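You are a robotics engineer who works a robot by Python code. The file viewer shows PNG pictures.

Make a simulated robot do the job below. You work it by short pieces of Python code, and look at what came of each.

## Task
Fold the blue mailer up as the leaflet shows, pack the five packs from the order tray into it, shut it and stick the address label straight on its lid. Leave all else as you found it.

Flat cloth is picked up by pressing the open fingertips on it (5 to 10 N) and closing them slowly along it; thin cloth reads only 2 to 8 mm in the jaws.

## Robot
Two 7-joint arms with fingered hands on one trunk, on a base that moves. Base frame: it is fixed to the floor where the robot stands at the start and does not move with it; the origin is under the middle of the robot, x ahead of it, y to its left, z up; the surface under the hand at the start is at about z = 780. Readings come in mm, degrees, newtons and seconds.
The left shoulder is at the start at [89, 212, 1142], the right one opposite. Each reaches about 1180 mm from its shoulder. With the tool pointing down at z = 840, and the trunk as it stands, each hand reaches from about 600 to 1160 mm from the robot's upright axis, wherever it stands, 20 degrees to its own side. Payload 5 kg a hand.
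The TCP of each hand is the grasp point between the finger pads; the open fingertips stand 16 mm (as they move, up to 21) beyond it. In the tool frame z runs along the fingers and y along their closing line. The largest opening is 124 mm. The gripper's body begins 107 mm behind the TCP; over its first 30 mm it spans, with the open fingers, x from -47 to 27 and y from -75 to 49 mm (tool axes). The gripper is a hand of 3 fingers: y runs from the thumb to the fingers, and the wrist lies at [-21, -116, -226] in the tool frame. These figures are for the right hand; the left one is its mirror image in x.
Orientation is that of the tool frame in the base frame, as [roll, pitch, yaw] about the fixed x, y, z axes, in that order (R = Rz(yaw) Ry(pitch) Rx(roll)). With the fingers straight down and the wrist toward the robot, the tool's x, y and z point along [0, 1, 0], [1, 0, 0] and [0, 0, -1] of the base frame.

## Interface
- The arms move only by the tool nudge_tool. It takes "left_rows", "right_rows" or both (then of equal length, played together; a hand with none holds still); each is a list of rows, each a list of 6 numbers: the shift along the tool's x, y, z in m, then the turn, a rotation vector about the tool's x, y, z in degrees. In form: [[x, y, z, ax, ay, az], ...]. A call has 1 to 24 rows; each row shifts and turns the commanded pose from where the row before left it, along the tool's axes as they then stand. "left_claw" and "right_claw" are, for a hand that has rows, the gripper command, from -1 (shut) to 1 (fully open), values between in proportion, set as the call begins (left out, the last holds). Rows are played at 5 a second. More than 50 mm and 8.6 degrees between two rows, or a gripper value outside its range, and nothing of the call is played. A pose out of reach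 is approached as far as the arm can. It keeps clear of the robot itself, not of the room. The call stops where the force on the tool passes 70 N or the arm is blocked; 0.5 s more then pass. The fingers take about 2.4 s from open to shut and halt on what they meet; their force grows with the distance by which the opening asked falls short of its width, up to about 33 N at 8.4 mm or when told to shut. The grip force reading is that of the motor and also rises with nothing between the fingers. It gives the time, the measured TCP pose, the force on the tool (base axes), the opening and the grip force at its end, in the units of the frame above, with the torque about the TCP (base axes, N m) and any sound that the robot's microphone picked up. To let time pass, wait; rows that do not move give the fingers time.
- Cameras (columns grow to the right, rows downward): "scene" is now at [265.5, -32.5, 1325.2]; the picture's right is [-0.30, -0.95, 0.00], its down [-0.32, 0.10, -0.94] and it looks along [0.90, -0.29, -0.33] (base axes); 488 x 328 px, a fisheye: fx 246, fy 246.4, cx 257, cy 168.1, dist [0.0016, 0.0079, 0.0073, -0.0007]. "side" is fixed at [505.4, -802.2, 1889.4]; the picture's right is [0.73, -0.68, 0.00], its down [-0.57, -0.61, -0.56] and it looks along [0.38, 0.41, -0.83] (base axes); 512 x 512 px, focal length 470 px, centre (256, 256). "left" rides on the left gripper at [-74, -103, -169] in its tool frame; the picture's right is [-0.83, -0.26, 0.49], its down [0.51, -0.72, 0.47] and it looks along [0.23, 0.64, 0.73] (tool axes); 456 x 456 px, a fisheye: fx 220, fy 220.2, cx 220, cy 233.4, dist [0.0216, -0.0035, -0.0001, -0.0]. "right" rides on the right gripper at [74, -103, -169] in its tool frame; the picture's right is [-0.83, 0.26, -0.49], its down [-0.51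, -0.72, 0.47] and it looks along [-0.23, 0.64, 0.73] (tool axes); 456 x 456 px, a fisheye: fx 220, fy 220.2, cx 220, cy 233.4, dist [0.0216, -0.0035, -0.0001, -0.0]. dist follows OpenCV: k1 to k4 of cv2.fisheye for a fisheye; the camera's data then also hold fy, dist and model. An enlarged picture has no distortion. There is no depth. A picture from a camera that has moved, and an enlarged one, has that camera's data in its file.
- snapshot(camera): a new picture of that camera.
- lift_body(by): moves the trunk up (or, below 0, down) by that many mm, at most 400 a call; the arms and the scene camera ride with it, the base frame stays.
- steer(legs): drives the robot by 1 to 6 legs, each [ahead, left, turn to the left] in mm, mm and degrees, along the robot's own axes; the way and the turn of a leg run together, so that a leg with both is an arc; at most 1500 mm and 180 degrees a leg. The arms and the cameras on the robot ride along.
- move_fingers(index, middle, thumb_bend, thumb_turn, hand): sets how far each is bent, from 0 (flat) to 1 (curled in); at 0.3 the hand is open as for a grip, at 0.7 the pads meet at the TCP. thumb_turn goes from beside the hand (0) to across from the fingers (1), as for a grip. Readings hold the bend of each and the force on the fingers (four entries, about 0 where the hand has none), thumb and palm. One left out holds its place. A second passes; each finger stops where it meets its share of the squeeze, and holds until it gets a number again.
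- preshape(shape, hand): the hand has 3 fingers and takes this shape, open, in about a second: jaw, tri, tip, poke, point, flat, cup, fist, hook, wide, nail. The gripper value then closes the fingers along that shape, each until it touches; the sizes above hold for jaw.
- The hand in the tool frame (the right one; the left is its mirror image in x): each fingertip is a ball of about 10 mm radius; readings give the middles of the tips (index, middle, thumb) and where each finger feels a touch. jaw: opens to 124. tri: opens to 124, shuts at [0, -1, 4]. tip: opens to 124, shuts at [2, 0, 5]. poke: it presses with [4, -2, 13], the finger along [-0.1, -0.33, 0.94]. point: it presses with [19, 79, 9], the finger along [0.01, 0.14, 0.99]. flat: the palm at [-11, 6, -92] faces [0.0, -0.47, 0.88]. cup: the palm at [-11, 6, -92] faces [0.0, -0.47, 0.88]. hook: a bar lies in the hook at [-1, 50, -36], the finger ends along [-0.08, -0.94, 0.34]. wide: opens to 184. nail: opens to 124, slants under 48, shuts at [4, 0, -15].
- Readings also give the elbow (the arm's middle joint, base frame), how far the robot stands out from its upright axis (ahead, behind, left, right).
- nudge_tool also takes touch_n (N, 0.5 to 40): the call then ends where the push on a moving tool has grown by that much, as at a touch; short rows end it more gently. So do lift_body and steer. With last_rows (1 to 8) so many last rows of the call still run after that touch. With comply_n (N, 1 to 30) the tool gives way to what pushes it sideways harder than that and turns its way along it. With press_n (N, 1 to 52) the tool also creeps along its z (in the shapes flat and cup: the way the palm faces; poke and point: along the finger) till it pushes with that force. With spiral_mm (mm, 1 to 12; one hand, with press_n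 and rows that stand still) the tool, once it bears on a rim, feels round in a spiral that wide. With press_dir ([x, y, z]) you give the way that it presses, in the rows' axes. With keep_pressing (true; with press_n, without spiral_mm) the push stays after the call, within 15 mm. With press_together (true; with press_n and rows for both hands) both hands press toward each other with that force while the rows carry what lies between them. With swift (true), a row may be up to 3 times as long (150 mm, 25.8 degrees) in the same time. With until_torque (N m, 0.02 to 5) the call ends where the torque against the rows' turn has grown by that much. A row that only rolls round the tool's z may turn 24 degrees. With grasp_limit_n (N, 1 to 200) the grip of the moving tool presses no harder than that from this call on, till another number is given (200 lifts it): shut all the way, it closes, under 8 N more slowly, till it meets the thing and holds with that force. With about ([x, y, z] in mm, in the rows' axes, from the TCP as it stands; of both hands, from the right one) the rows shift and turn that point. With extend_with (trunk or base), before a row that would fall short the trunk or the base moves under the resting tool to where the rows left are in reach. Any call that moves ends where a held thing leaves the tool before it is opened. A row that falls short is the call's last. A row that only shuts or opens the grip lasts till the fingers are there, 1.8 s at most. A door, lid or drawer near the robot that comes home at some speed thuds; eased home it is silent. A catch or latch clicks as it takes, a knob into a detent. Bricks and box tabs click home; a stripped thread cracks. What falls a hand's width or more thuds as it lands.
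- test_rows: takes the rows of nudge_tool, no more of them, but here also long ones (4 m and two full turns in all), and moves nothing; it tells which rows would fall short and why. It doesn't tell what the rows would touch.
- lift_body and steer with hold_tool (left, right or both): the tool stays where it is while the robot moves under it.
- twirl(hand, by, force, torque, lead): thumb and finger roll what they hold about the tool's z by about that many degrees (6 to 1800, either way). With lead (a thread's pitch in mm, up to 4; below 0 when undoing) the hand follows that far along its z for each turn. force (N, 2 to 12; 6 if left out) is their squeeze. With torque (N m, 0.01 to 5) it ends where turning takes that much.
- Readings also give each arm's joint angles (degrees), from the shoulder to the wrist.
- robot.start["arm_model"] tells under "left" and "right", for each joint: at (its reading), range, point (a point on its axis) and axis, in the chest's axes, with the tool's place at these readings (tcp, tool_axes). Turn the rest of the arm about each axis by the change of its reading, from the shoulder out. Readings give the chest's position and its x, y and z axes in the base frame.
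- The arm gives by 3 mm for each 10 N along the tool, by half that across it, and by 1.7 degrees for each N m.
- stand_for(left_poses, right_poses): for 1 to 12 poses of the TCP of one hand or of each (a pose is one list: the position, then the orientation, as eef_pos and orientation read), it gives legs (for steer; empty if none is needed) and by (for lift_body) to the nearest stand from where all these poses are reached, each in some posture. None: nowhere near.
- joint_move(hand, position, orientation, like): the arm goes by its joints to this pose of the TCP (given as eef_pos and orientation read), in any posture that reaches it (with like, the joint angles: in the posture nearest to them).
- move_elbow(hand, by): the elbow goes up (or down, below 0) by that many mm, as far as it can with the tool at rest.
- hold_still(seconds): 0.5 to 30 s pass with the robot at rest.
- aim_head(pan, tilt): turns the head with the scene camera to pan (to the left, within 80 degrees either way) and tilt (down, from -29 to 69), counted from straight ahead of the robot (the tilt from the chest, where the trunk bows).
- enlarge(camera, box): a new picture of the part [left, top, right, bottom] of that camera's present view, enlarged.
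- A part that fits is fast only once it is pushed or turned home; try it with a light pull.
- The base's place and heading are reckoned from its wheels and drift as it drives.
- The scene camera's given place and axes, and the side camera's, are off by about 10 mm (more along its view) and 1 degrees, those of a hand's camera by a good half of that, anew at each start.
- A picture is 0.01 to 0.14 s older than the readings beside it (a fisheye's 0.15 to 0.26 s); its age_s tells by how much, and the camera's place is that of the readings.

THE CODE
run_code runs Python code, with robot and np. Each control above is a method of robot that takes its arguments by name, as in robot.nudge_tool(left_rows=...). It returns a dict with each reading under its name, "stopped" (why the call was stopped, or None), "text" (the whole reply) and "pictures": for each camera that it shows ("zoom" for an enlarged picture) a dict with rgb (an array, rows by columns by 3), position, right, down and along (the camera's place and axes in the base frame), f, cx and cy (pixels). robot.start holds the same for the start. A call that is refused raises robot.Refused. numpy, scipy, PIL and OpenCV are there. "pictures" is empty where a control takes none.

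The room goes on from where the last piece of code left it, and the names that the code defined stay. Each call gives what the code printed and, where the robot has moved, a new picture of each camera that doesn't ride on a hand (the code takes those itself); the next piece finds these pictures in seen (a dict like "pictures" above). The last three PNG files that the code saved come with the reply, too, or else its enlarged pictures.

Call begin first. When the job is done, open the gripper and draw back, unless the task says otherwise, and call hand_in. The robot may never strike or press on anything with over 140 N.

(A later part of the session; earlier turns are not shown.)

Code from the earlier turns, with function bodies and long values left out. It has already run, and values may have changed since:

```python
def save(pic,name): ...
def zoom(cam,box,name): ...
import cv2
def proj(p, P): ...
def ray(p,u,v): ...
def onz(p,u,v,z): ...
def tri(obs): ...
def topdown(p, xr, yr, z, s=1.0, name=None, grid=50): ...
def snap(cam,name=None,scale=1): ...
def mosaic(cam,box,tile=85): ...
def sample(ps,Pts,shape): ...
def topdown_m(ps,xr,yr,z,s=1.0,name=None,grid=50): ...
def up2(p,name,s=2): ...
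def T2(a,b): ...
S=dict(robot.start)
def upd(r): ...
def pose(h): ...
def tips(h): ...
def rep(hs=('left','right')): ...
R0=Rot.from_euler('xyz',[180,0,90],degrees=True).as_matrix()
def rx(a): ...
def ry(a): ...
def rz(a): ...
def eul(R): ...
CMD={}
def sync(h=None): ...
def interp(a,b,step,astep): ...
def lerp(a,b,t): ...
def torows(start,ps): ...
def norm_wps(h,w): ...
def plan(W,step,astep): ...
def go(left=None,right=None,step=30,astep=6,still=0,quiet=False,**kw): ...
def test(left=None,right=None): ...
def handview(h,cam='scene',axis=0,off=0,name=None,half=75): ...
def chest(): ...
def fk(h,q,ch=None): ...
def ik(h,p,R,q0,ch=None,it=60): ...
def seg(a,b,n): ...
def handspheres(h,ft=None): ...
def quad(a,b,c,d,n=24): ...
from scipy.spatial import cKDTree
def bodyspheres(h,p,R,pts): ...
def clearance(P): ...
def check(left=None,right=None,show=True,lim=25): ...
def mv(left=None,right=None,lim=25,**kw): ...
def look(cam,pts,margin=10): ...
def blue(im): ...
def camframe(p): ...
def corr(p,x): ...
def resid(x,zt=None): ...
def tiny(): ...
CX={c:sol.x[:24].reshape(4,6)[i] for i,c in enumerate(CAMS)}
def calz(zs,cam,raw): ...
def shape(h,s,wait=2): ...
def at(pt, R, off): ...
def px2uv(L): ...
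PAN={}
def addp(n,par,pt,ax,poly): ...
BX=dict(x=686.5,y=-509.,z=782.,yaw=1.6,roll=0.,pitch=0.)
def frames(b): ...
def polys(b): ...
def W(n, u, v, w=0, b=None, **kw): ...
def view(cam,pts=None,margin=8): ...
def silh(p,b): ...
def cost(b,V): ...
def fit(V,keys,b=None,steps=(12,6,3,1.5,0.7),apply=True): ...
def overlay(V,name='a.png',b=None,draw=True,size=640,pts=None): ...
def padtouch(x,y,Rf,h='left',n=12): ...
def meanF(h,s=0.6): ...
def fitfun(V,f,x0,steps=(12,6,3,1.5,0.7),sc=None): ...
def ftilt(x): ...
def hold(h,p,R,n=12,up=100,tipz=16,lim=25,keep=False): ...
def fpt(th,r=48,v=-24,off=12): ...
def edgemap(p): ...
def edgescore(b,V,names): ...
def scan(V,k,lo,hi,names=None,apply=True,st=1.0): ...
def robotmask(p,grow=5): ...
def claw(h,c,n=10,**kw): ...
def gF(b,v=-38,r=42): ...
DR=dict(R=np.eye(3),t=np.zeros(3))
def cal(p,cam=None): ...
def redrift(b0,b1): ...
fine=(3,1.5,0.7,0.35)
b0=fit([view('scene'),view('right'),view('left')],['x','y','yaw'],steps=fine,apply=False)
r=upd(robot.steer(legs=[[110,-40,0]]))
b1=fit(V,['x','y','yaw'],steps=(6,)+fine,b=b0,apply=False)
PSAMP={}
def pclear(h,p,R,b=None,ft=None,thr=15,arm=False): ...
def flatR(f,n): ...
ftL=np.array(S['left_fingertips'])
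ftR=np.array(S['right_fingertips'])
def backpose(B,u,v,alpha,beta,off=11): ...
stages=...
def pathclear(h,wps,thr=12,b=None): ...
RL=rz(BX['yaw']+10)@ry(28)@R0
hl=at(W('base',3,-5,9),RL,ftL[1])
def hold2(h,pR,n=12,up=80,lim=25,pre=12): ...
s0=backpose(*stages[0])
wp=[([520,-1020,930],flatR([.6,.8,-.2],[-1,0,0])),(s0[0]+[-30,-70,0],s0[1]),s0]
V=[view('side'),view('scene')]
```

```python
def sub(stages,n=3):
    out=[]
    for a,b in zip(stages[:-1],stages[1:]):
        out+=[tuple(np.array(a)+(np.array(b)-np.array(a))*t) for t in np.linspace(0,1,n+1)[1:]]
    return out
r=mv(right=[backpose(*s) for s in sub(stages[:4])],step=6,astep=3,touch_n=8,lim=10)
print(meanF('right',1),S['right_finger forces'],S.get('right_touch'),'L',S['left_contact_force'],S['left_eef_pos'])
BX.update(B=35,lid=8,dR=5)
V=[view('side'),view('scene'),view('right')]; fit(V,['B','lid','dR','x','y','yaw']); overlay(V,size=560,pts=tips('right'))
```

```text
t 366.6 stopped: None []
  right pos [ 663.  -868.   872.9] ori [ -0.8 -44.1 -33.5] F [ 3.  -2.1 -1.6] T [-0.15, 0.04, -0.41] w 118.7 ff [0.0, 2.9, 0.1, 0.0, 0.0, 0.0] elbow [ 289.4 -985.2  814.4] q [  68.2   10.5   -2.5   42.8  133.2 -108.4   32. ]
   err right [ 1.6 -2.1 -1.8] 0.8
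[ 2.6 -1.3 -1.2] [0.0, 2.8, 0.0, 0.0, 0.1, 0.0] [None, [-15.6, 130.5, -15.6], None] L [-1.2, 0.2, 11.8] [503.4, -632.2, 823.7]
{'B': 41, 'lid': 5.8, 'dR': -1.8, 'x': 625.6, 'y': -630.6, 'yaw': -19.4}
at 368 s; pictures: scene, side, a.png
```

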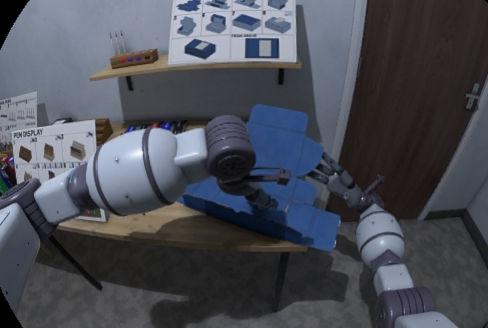

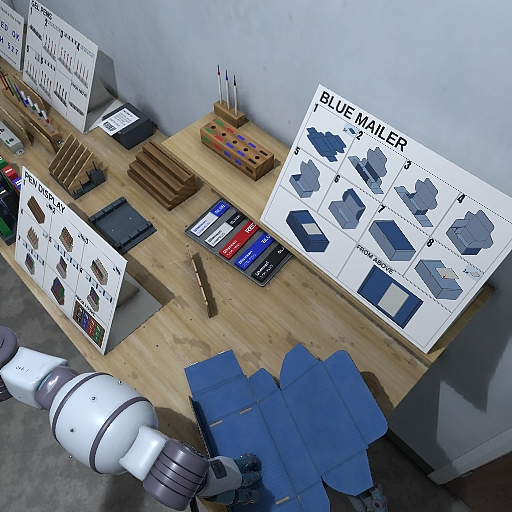

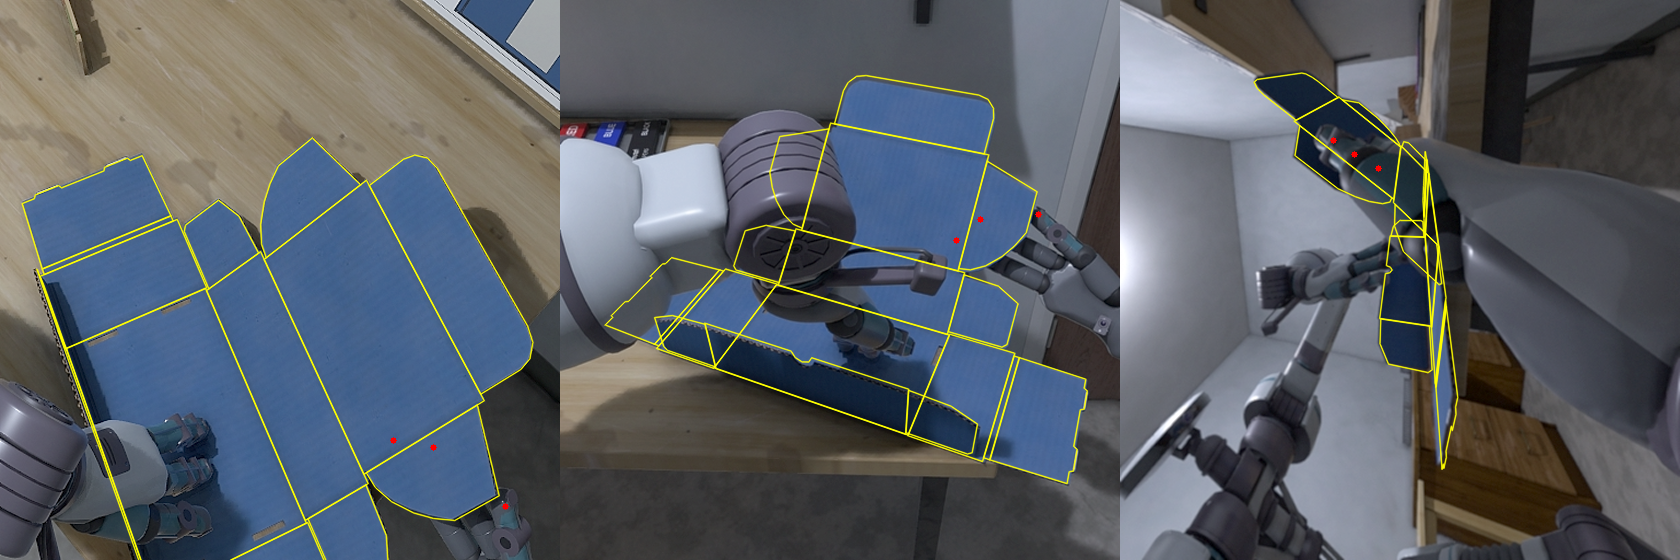

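```python
st2=[(45,170,-85,18,10),(65,135,-72,17,3),(90,126,-70,17,0)]
r=mv(right=[backpose(*s) for s in sub(st2)],step=6,astep=3,touch_n=8,lim=10)
print(meanF('right',1),S['right_finger forces'],S.get('right_touch'),'L',S['left_contact_force'],S['left_eef_pos'])
BX.update(B=86,lid=3,dR=0)
V=[view('side'),view('scene'),view('right')]; fit(V,['B','lid','dR','x','y','yaw']); overlay(V,size=560,pts=tips('right'))
```

```text
t 371.9 stopped: None []
  right pos [ 590.9 -824.6  853.6] ori [ 121.2  -89.6 -152.2] F [ 3.2 -2.5  1.2] T [0.08, -0.17, -0.5] w 118.7 ff [0.1, 3.7, 0.0, 0.0, 0.0, 0.0] elbow [  282.3 -1075.9   839.9] q [  70.    22.9  -23.1   61.6  122.6 -105.1    2.7]
   err right [ 1.2 -0.8 -1.6] 0.6
[2.3 0.1 0.4] [0.3, 2.3, 0.1, 0.0, 0.1, 0.0] [[17.1, 117.5, -22.2], [-15.8, 128.8, -16.9], None] L [-2.1, -0.2, 11.7] [503.3, -632.2, 823.7]
{'B': 86, 'lid': 1.5, 'dR': -0.7, 'x': 624.1, 'y': -630.6, 'yaw': -19.4}
at 373 s; pictures: scene, side, a.png
```

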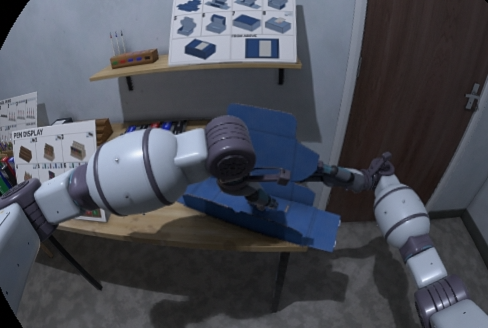

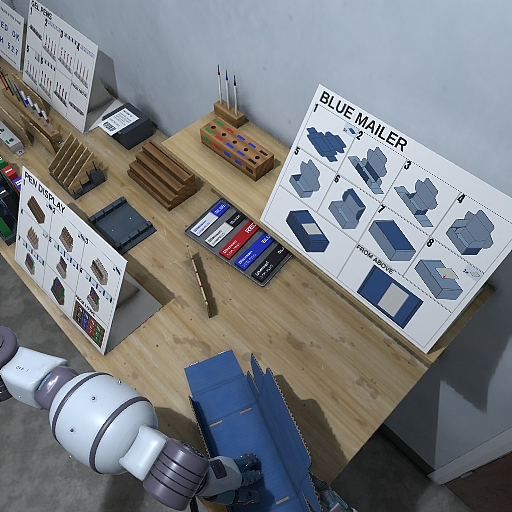

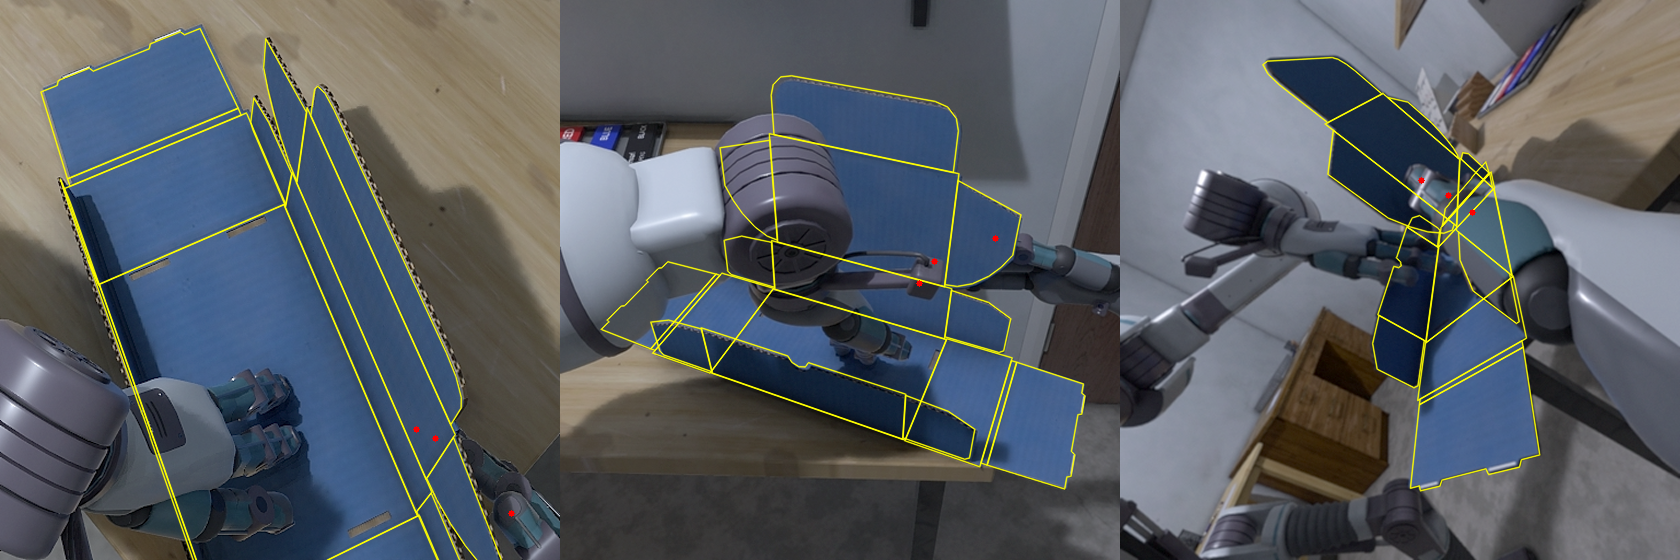

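```python
st3=[(90,126,-70,17,0),(115,126,-70,17,0)]
r=mv(right=[backpose(*s) for s in sub(st3,5)],step=5,astep=3,touch_n=8,lim=10)
print(meanF('right',1),S['right_finger forces'],S.get('right_touch'),'L',S['left_contact_force'],S['left_eef_pos'])
BX.update(B=112)
V=[view('side'),view('scene'),view('right')]; fit(V,['B','lid','x','y','yaw']); overlay(V,size=450,name='b.png')
r=mv(right=[backpose(*s) for s in sub([(115,126,-70,17,0),(66,126,-70,17,0)],8)],step=6,astep=4,lim=10,quiet=True)
upd(robot.hold_still(seconds=2)); BX.update(B=85)
V=[view('side'),view('scene'),view('right')]; fit(V,['B','lid','T','x','y','yaw']); overlay(V,size=450)
```

```text
t 375.5 stopped: None []
  right pos [ 563.6 -817.   832.1] ori [168.2 -64.9 160.8] F [3.2 0.2 0.4] T [0.09, -0.08, -0.29] w 0.1 ff [0.0, 2.9, 0.0, 0.1, 0.1, 0.0] elbow [  259.2 -1103.4   835.4] q [ 67.   27.1 -23.1  76.4 110.7 -99.1  -9.9]
   err right [ 1.2 -2.3 -0.2] 0.5
[ 2.1 -0.2  1.2] [0.0, 2.5, 0.0, 0.0, 0.0, 0.1] [None, [-15.4, 128.8, -16.3], None] L [-1.3, 0.2, 11.4] [504.9, -632.2, 824.0]
{'B': 114.2, 'lid': -0.7, 'x': 624.9, 'y': -630.6, 'yaw': -19.6}
{'B': 73, 'lid': -0.7, 'T': 13.6, 'x': 624.2, 'y': -629.9, 'yaw': -19.8}
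at 382 s; pictures: scene, side, b.png, a.png
```

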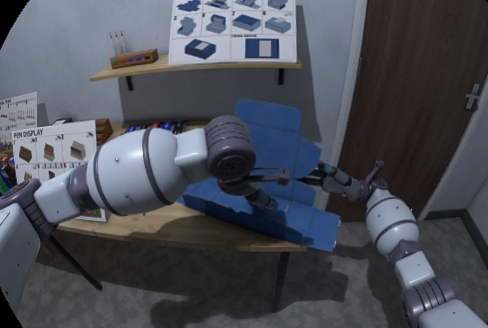

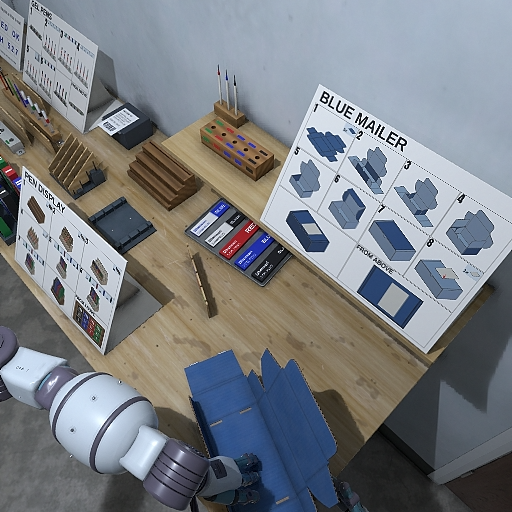

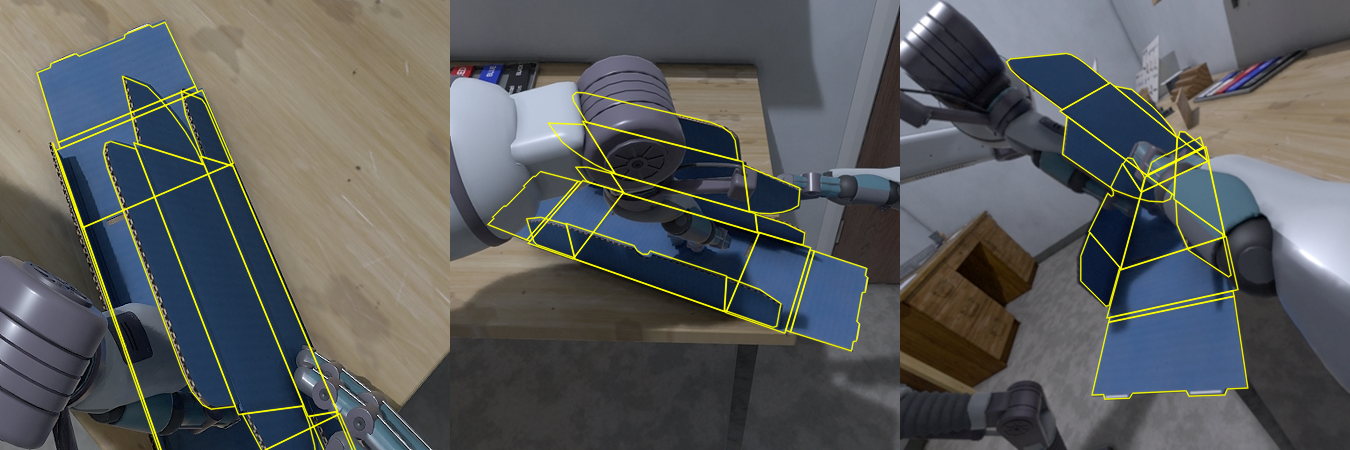

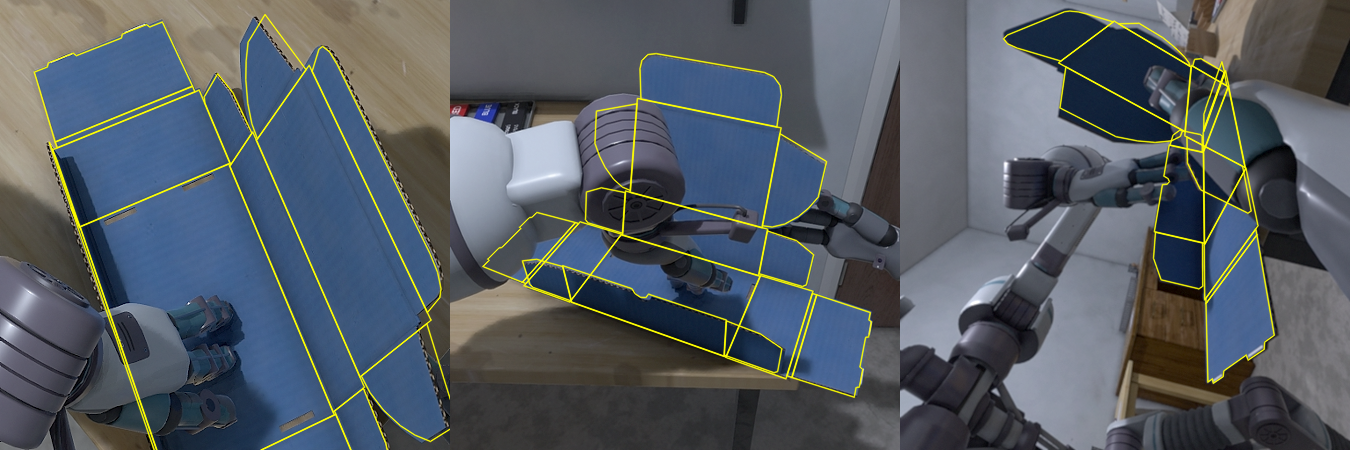

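```python
BX.update(B=76,lid=0,T=0,dR=0,F=86); fit(V,['B','lid','x','y','yaw','F'],steps=fine); scan(V,'F',75,95,['F','eFL','eFR'])
print('now',pclear('left',*pose('left'),b=dict(BX,B=114),thr=40))
for u,s,yw in ((3,22,10),(-5,22,12),(-10,24,14),(0,18,14),(8,16,16),(-15,26,16)):
    RL=rz(BX['yaw']+yw)@ry(s)@R0; hl=at(W('base',u,-5,9),RL,ftL[1]); print(u,s,yw,pclear('left',*hl,b=dict(BX,B=127),thr=20))
```

```text
{'B': 76, 'lid': 0, 'x': 625.3, 'y': -630.6, 'yaw': -19.6, 'F': 88.2}
F 86.0 per view [86. 85. 80.] [1.4 1.6 1. ]
now {'base:index': 3, 'base:middle': -3, 'F:index': 38, 'F:thumb': 24, 'F:palm': 32, 'F:middle': 36, 'B:middle': 39, 'lid:palm': 34}
3 22 10 {'base:index': 3, 'base:middle': -1, 'F:thumb': 15, 'lid:index': 19, 'lid:palm': 11, 'T:palm': 1}
-5 22 12 {'base:index': 3, 'base:middle': -1, 'F:thumb': 12, 'F:middle': 19, 'lid:palm': 16, 'T:palm': 7}
-10 24 14 {'base:index': 4, 'base:middle': -1, 'F:thumb': 13, 'F:middle': 19, 'lid:palm': 15, 'T:palm': 3}
0 18 14 {'base:index': 2, 'base:middle': -1, 'F:thumb': 10, 'F:palm': 18, 'F:middle': 17, 'lid:palm': 19, 'T:palm': 17}
8 16 16 {'base:index': 1, 'base:middle': -1, 'F:thumb': 11, 'F:palm': 17, 'lid:palm': 16, 'T:palm': 17}
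-15 26 16 {'base:index': 5, 'base:middle': -1, 'F:index': 19, 'F:thumb': 15, 'F:middle': 17, 'lid:palm': 13, 'T:palm': -1}
at 382 s; pictures: none, as the robot has not moved
```

```python
RL=rz(BX['yaw']+14)@ry(18)@R0; hl=at(W('base',0,-5,9),RL,ftL[1])
go(left=(CMD['left'][0]+[0,0,35],None),quiet=True); sync('left')
hold2('left',hl,n=12,up=25)
r=mv(right=[backpose(*s) for s in sub([(66,126,-70,17,0),(126,126,-70,17,0)],10)],step=5,astep=3,touch_n=8,lim=10)
print(meanF('right',1),S['right_finger forces'],S.get('right_touch'),'L',S['left_contact_force'],S['left_eef_pos'])
BX.update(B=124)
V=[view('side'),view('scene'),view('right')]; fit(V,['B','lid','x','y','yaw'],steps=fine); overlay(V,size=450,name='b.png')
r=mv(right=[backpose(*s) for s in sub([(126,126,-70,17,0),(70,126,-70,17,0)],8)],step=6,astep=4,lim=10,quiet=True)
upd(robot.hold_still(seconds=2)); BX.update(B=86,lid=0)
V=[view('side'),view('scene'),view('right')]; fit(V,['B','x','y','yaw'],steps=fine); fit(V,['B','lid'],steps=fine); overlay(V,size=450)
```

```text
t 389.5 stopped: None []
  left pos [ 490.9 -636.2  802.1] ori [-164.3   -0.3   84.5] F [-1.5 -0.1  9. ] T [0.0, -1.18, 0.0] w 0.0 ff [0.0, 9.1, 0.0, 0.0, 0.0, 0.1] elbow [ 333.7 -183.4 1000.6] q [ 94.1  41.8 -75.5 124.9  50.  -91.8  72.6]
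   err left [ 1.8  0.8 -5.9] 1.9
[None, [15.0, 133.4, -17.4], None] [[ 607.8 -663.5  795.8]
 [ 624.8 -634.   790.6]
 [ 567.7 -695.   839.1]]
t 394.0 stopped: None []
  right pos [ 555.2 -809.1  816.9] ori [167.7 -54.2 160.6] F [ 1.3 -1.1  1.4] T [0.14, -0.1, -0.29] w 0.1 ff [0.0, 2.9, 0.0, 0.1, 0.0, 0.0] elbow [  241.7 -1121.1   831.4] q [ 64.9  28.9 -23.2  82.9 105.4 -94.8 -15. ]
   err right [ 0.1  2.5 -2. ] 1.1
[4.3 0.1 1.1] [0.0, 3.1, 0.0, 0.0, 0.0, 0.0] [None, [-15.6, 128.7, -17.1], None] L [-2.1, 1.0, 10.6] [490.8, -636.4, 802.0]
{'B': 124, 'lid': 1.1, 'x': 626.1, 'y': -630.6, 'yaw': -19.6}
{'B': 90.0, 'x': 625.2, 'y': -630.6, 'yaw': -19.6}
{'B': 90.0, 'lid': 0}
at 401 s; pictures: scene, side, b.png, a.png
```

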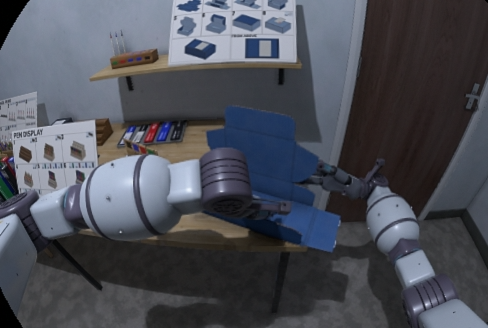

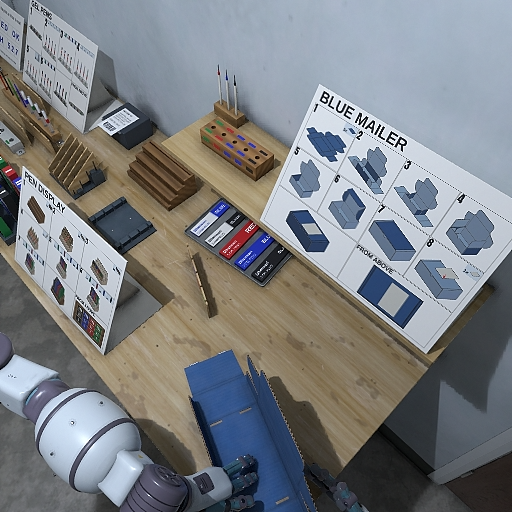

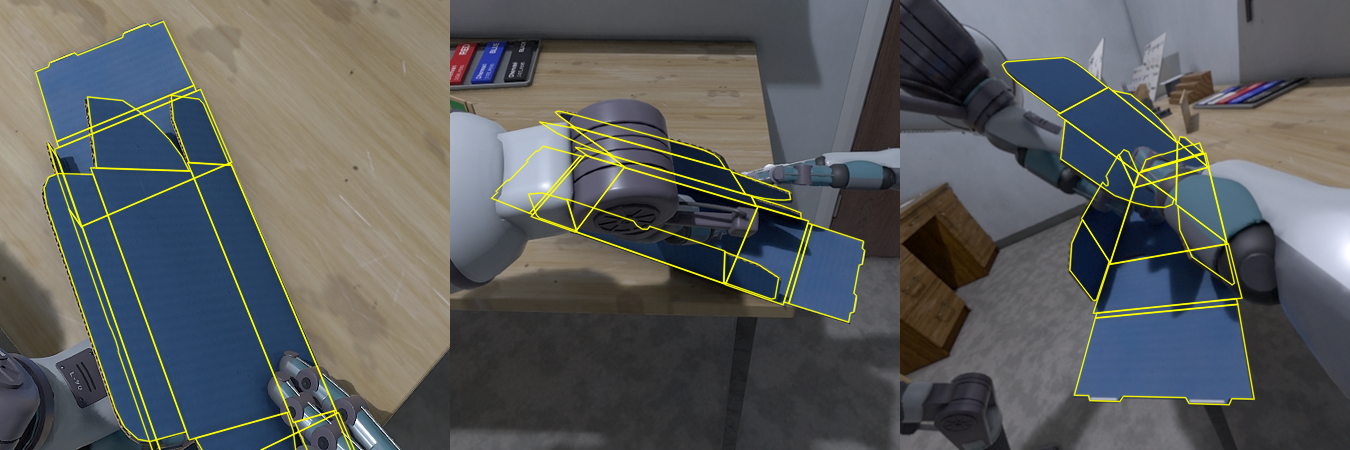

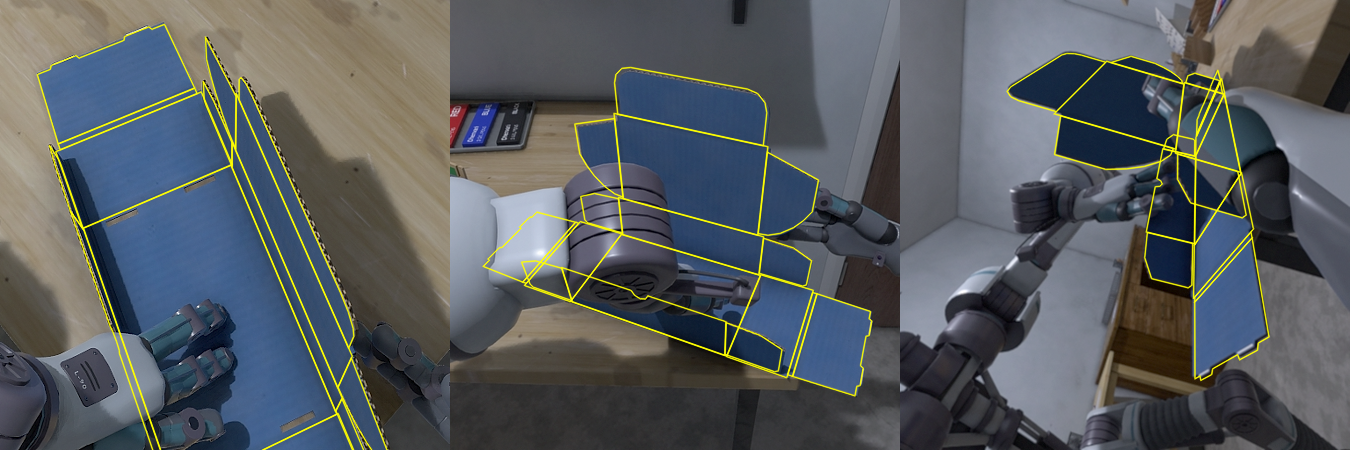

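```python
def bdir(u,v,w=0): return rz(BX['yaw'])@np.array([u,v,w],float)
def earpose(h,ear,th,r=48,z=27,slope=25,off=11,turn=0):
    s=1 if ear[-1]=='L' else -1; back=ear[1]=='B'
    u=(68.3+z) if back else (-68.8-z)
    pt=W(ear,u,s*(104.3+r),-off,**{ear:th})
    f=bdir(0,-s,0)*np.cos(np.radians(slope))+np.array([0,0,-1])*np.sin(np.radians(slope))
    R=rz(turn)@flatR(f,bdir(-1,0,0))
    return at(pt,R,S[h+'_fingertips'][1])
sync('right')
for ear in('eBR','eFR'):
    for th in(-15,0,30,60,90,118):
        print(ear,th,pclear('right',*earpose('right',ear,th),b=dict(BX,**{ear:max(th,0)}),thr=14))
for u,v,s,yw in ((10,25,25,-40),(15,30,25,-60),(20,25,25,-70),(5,40,25,-20)):
    RL=rz(BX['yaw']+yw)@ry(s)@R0; hl=at(W('base',u,v,9),RL,ftL[1]); print(u,v,s,yw,pclear('left',*hl,b=dict(BX,eFR=118,eBR=118,sR=90,pR=45,iR=45),thr=30)); check(left=[(hl[0]+[0,0,80],RL),hl])
```

```text
eBR -15 {'eBR:index': 13, 'eBR:middle': 12}
eBR 0 {'eBR:index': 1, 'eBR:middle': 0}
eBR 30 {'eBR:index': 0, 'eBR:middle': 0}
eBR 60 {'eBR:index': -1, 'eBR:middle': 0}
eBR 90 {'eBR:index': -2, 'eBR:middle': 0}
eBR 118 {'eBR:index': -2, 'eBR:middle': 0}
eFR -15 {'eFR:index': 8, 'eFR:middle': 9}
eFR 0 {'eFR:index': -3, 'eFR:middle': -3}
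eFR 30 {'eFR:index': -4, 'eFR:middle': 0}
eFR 60 {'eFR:index': -3, 'eFR:middle': 0}
eFR 90 {'eFR:index': -1, 'eFR:middle': 0}
eFR 118 {'eFR:index': 0, 'eFR:middle': 0}
10 25 25 -40 {'base:index': 6, 'base:middle': 2, 'F:index': 27, 'F:thumb': -1, 'iR:thumb': 25}
check: every row is in reach {('both', 'hands'): (86, 'index', 'middle')} {'left': (array([ 98.,  49., -71., 108.,  76., -83.,  -3.]), 0, array([ 308., -139., 1046.]))}
15 30 25 -60 {'base:index': 6, 'base:middle': 2, 'F:thumb': -1}
check: every row is in reach {('both', 'hands'): (74, 'middle', 'middle')} {'left': (array([100.,  47., -72., 100.,  82., -84., -29.]), 0, array([ 324., -152., 1053.]))}
20 25 25 -70 {'base:index': 6, 'base:middle': 2, 'F:thumb': 5}
check: every row is in reach {('both', 'hands'): (63, 'middle', 'middle')} {'left': (array([102.,  44., -73.,  95.,  84., -85., -41.]), 0, array([ 339., -168., 1056.]))}
5 40 25 -20 {'base:index': 6, 'base:middle': 2, 'F:index': 24, 'F:thumb': 4, 'F:palm': 28, 'iR:thumb': 14}
check: every row is in reach {} {'left': (array([ 97.,  50., -71., 114.,  71., -85.,  22.]), 0, array([ 299., -132., 1041.]))}
at 401 s; pictures: scene, side
```

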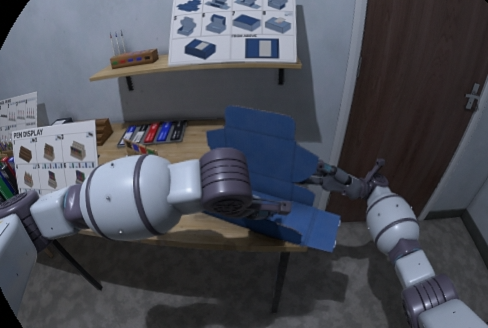

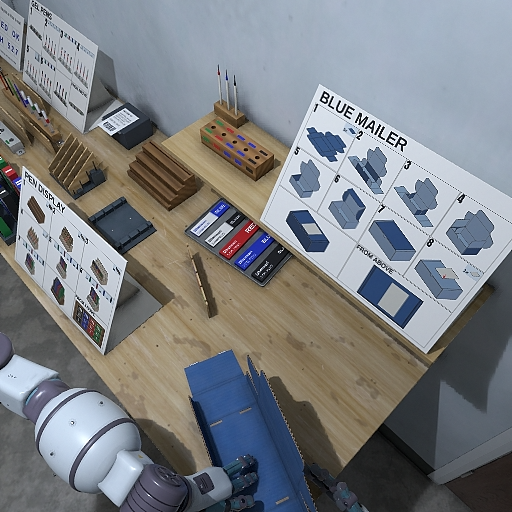

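```python
RL=rz(BX['yaw']-62)@ry(25)@R0; hl=at(W('base',31,25,8),RL,ftL[1]); print(pclear('left',*hl,b=dict(BX,B=97),thr=30))
go(left=(CMD['left'][0]+[0,0,45],None),quiet=True); sync('left')
print(pathclear('left',[(hl[0]+[0,0,45],RL)],20))
hold2('left',hl,n=13,up=45)
e0=earpose('right','eBR',-22,z=23)
wp=[(CMD['right'][0]+bdir(25,-70,0),None),(e0[0]+bdir(5,-50,10),e0[1]),e0]
print(pathclear('right',wp,15)); mv(right=wp,quiet=True,lim=10,step=15)
V=[view('side'),view('scene'),view('right')]; fit(V,['B','x','y','yaw'],steps=fine); overlay(V,size=450,name='b.png',pts=tips('right'))
```

```text
{'base:index': 5, 'base:middle': 1, 'F:thumb': 15, 'B:middle': 23, 'lid:palm': 25, 'dL:palm': 29}
{'B:middle': 14}
t 409.6 stopped: None []
  left pos [ 630.6 -492.8  814.8] ori [-157.4   -0.5    8.5] F [-1.   4.3 12.7] T [-1.42, -0.39, 0.0] w 0.0 ff [0.0, 11.9, 0.1, 0.0, 0.1, 0.0] elbow [ 329.4 -159.5 1049. ] q [100.3  45.6 -72.3  96.5  82.9 -81.3 -33. ]
   err left [ -0.4  -0.1 -10.7] 2.2
[None, [15.2, 136.0, -21.5], None] [[ 633.1 -611.6  794.9]
 [ 665.4 -622.7  789.2]
 [ 592.6 -585.4  841.5]]
{}
{'B': 90.0, 'x': 627.2, 'y': -632.0, 'yaw': -19.5}
at 413 s; pictures: scene, side, b.png
```

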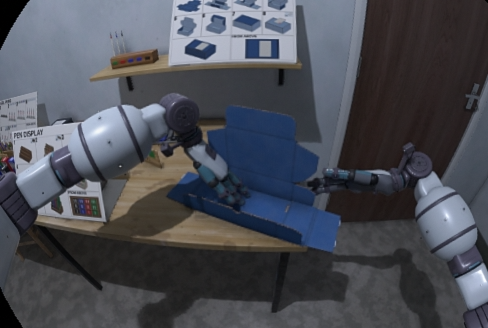

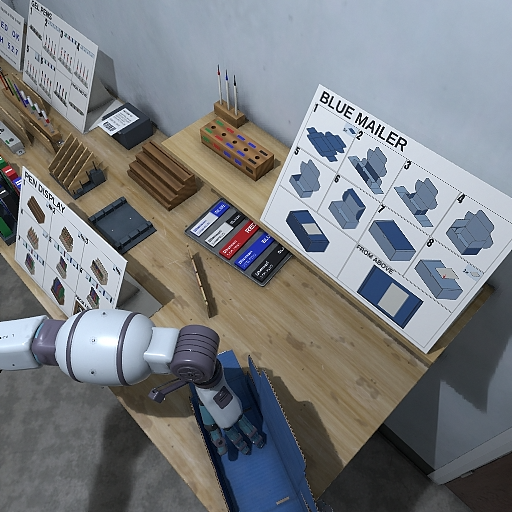

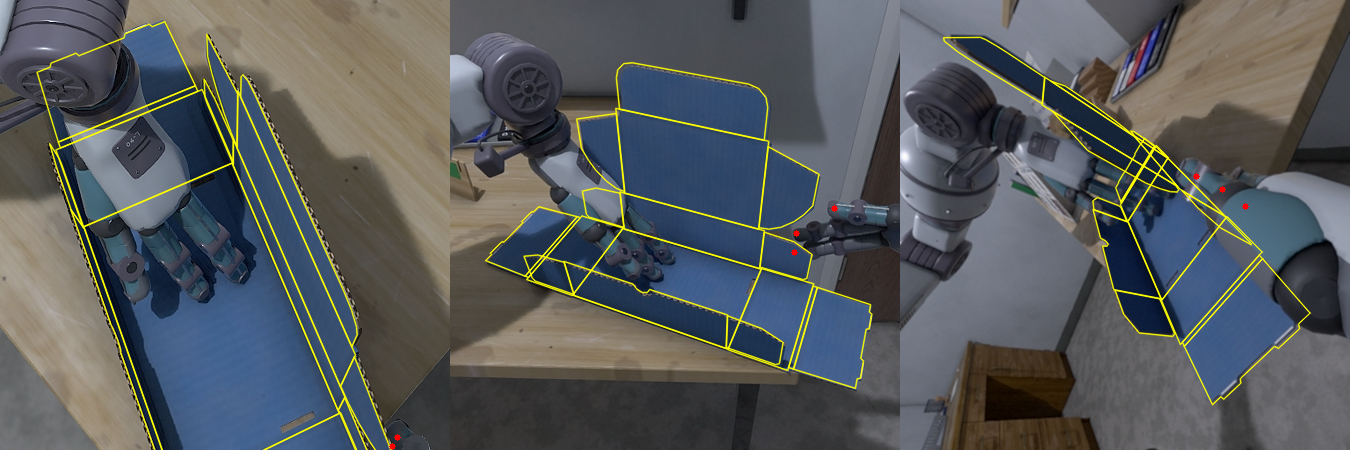

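```python
def earsweep(h,ear,a0,a1,z=23,r=48):
    n=max(2,int(abs(a1-a0)/10))
    rr=mv(**{h:[earpose(h,ear,t,z=z,r=r) for t in np.linspace(a0,a1,n+1)[1:]]},step=5,touch_n=7,lim=8,quiet=True)
    print(ear,a1,rr['stopped'],meanF(h,0.6),S[h+'_finger forces'],S.get(h+'_touch'))
earsweep('right','eBR',-22,113)
BX['eBR']=110
V=[view('side'),view('scene'),view('right')]; fit(V,['B','x','y','yaw'],steps=fine); scan(V,'eBR',80,130); overlay(V,size=450,name='b.png',pts=tips('right'))
go(right=(CMD['right'][0]+bdir(0,-75,8),None),step=8,quiet=True); upd(robot.hold_still(seconds=1))
BX['eBR']=85
V=[view('side'),view('scene'),view('right')]; fit(V,['B','x','y','yaw'],steps=fine); scan(V,'eBR',50,110); overlay(V,size=560)
```

```text
eBR 113 None [-1.3 -0.8  0.3] [0.0, 0.9, 0.0, 0.0, 0.0, 0.1] [None, [-9.0, 142.5, -21.8], None]
{'B': 90.0, 'x': 624.2, 'y': -631.2, 'yaw': -21.5}
eBR 124.0 per view [125. 122. 130.] [3.1 2.2 1.6]
{'B': 86.7, 'x': 623.8, 'y': -631.3, 'yaw': -21.4}
eBR 85.0 per view [86. 81. 79.] [1.8 1.9 1.3]
at 424 s; pictures: scene, side, b.png, a.png
```

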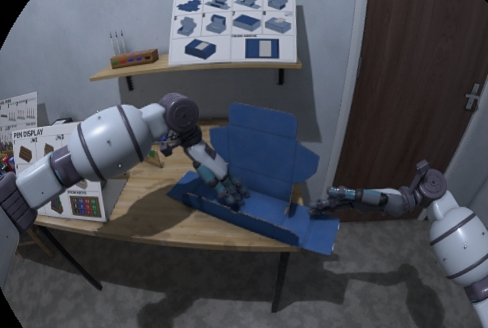

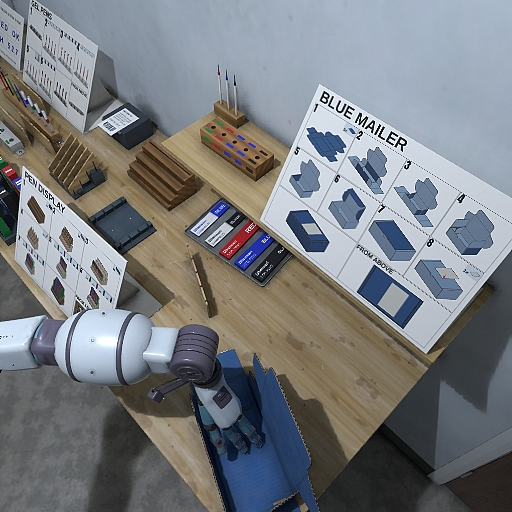

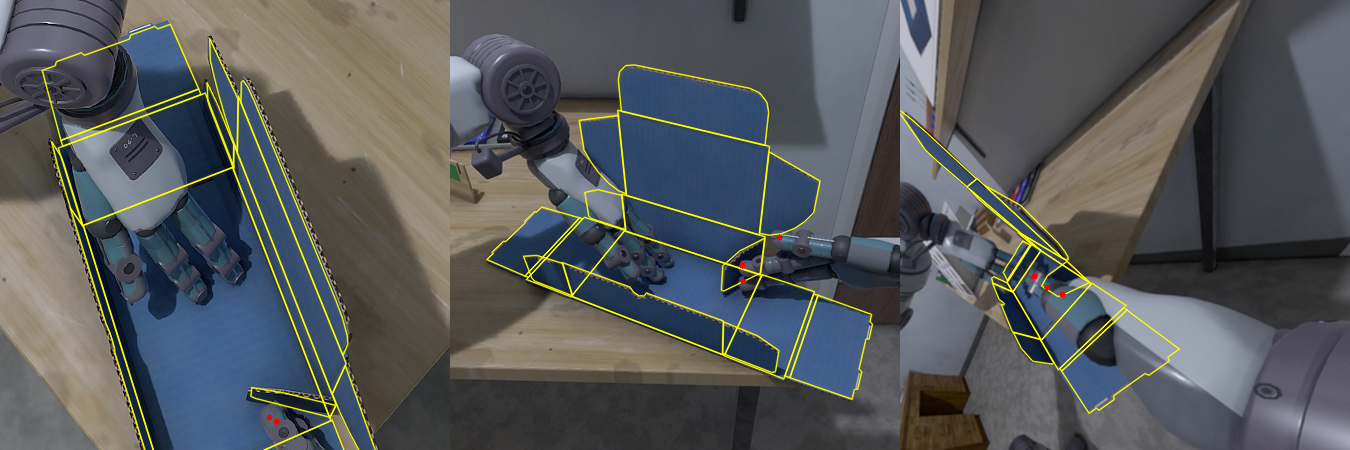

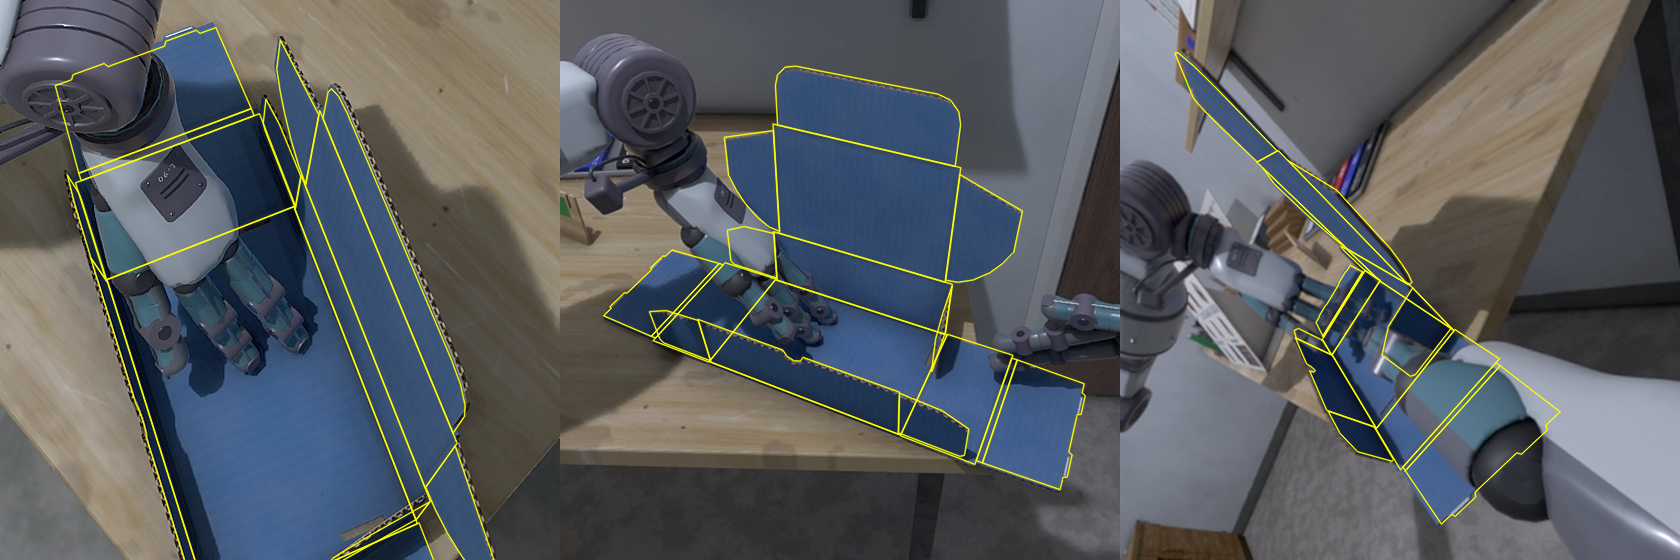

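```python
e0=earpose('right','eFR',-22,z=23)
tipnow=tips('right')[1]; print((tipnow-[BX['x'],BX['y'],782])@rz(BX['yaw']))
wp=[(CMD['right'][0]+bdir(0,-35,0),None),(e0[0]+bdir(0,-55,5),e0[1]),e0]
print(pathclear('right',wp,15)); mv(right=wp,quiet=True,lim=10,step=15)
earsweep('right','eFR',-22,114)
BX['eFR']=115
V=[view('side'),view('scene'),view('right')]; fit(V,['B','x','y','yaw'],steps=fine); scan(V,'eFR',80,135); overlay(V,size=450,name='b.png',pts=tips('right'))
go(right=(CMD['right'][0]+bdir(0,-85,8),None),step=8,quiet=True); upd(robot.hold_still(seconds=1))
BX['eFR']=85
V=[view('side'),view('scene'),view('right')]; fit(V,['B','x','y','yaw'],steps=fine); scan(V,'F',75,100,['F','eFL']); scan(V,'eFR',50,110); scan(V,'eBR',50,110); overlay(V,size=560)
```

```text
[  25.4 -169.5   33. ]
{'eFR:middle': 12}
eFR 114 None [-0.6 -0.6 -0.1] [0.1, 0.6, 0.1, 0.1, 0.0, 0.0] [None, [-7.9, 142.3, -22.0], None]
{'B': 86.7, 'x': 623.8, 'y': -630.9, 'yaw': -21.3}
eFR 116.0 per view [116. 115.  80.] [2.4 1.2 0. ]
{'B': 86.7, 'x': 623.8, 'y': -630.9, 'yaw': -21.3}
F 83.0 per view [83. 83. 81.] [3.  1.7 1.2]
eFR 72.0 per view [110.  72. 110.] [53787.2     1.7     1.2]
eBR 85.0 per view [89. 82. 91.] [1.9 1.6 1.3]
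at 438 s; pictures: scene, side, b.png, a.png
```

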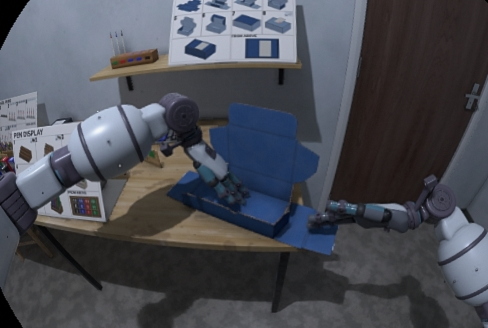

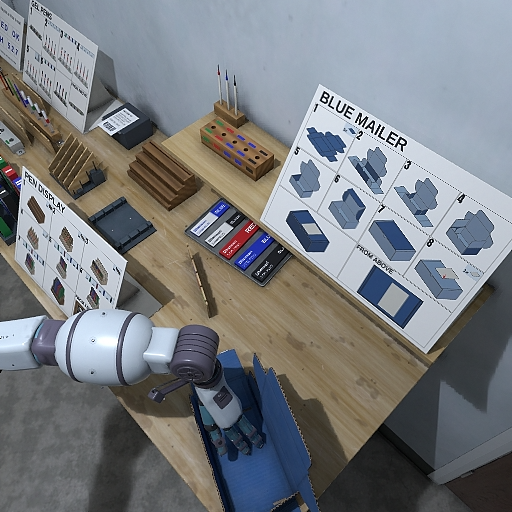

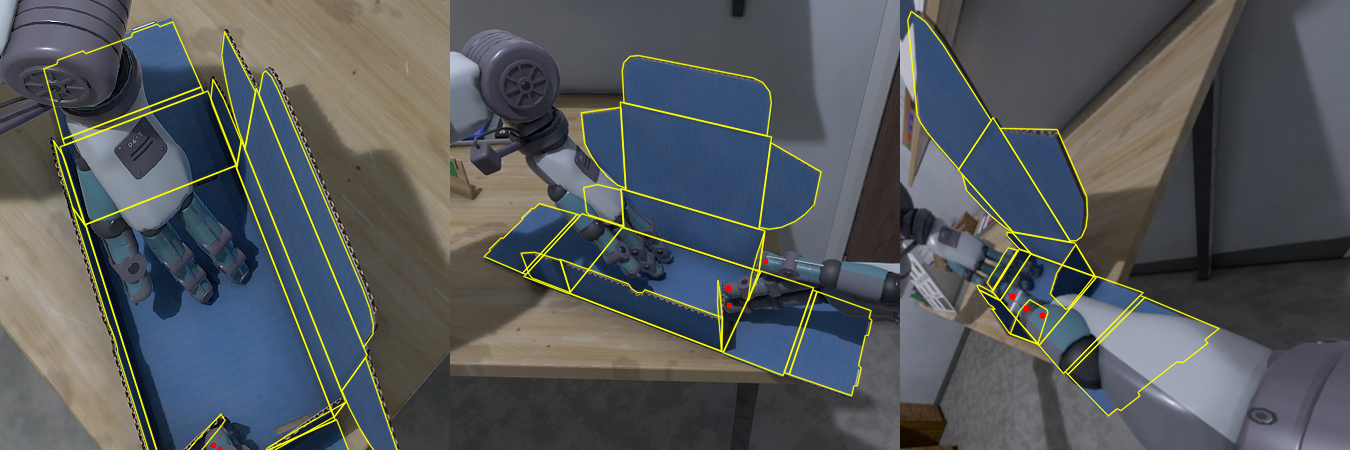

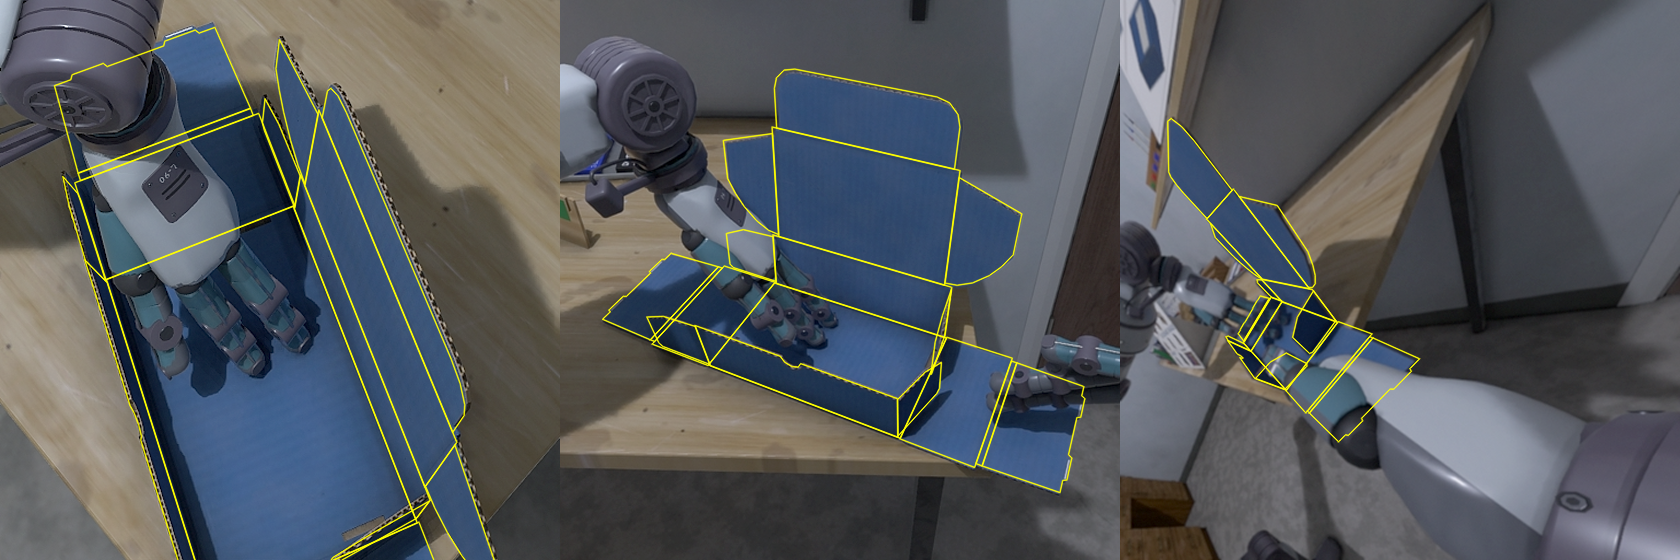

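```python
Rw=rz(-35)@earpose('right','eFR',0)[1]; tipR=np.array(S['right_fingertips'][1])
def wallpose(F,v=-55,r=27,off=12): return at(W('F',-68.8-r,v,-off,F=F),Rw,tipR)
w0=wallpose(83,off=35)
wp=[(CMD['right'][0]+bdir(-60,-10,10),None),(w0[0]+bdir(-15,-40,5),Rw),w0]
print(pathclear('right',wp,15),pclear('right',*wallpose(92),b=dict(BX,F=92)))
mv(right=wp,quiet=True,lim=10,step=15)
go(right=wallpose(93),step=2,touch_n=2.5); print(S.get('right_touch'),S['right_finger forces'])
V=[view('side'),view('scene')]; fit(V,['B','x','y','yaw'],steps=fine); scan(V,'F',75,100,['F','eFL'],st=0.5)
upd(robot.hold_still(seconds=30)); print(S['right_finger forces'])
V=[view('side'),view('scene')]; scan(V,'F',75,100,['F','eFL'],st=0.5)
go(right=w0,step=3,quiet=True)
for t in (1,10,30):
    upd(robot.hold_still(seconds=t)); V=[view('side'),view('scene')]; scan(V,'F',75,100,['F','eFL'],st=0.5); fit(V,['B'],steps=fine)
overlay(V,size=500)
```

```text
{} {'F:index': 7, 'F:middle': 1}
t 445.7 stopped: None []
  right pos [ 411.4 -633.4  866.9] ori [-118.   -65.1   33.7] F [-1.4  0.2  0.1] T [0.03, 0.03, 0.04] w 0.1 ff [0.5, 0.7, 0.1, 0.0, 0.0, 0.1] elbow [   25.7 -1126.8   752.1] q [ 33.4  30.7 -25.  135.2  52.2 -53.3  82.5]
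   err right [ 0.3 -0.1  0. ] 0.2
[[21.9, 125.6, -25.3], [-10.2, 139.2, -19.3], None] [0.5, 0.7, 0.1, 0.0, 0.0, 0.1]
{'B': 86.7, 'x': 623.8, 'y': -631.7, 'yaw': -21.3}
F 91.5 per view [92. 88.] [4.1 1.5]
[0.3, 0.0, 0.0, 0.0, 0.0, 0.0]
F 92.5 per view [93.5 89. ] [3.  1.5]
F 89.0 per view [89.5 88. ] [1.7 1.5]
{'B': 85.9}
F 89.0 per view [89.5 87.5] [1.7 1.5]
{'B': 85.6}
F 89.0 per view [89.5 87.5] [1.6 1.5]
{'B': 85.6}
at 519 s; pictures: scene, side, a.png
```

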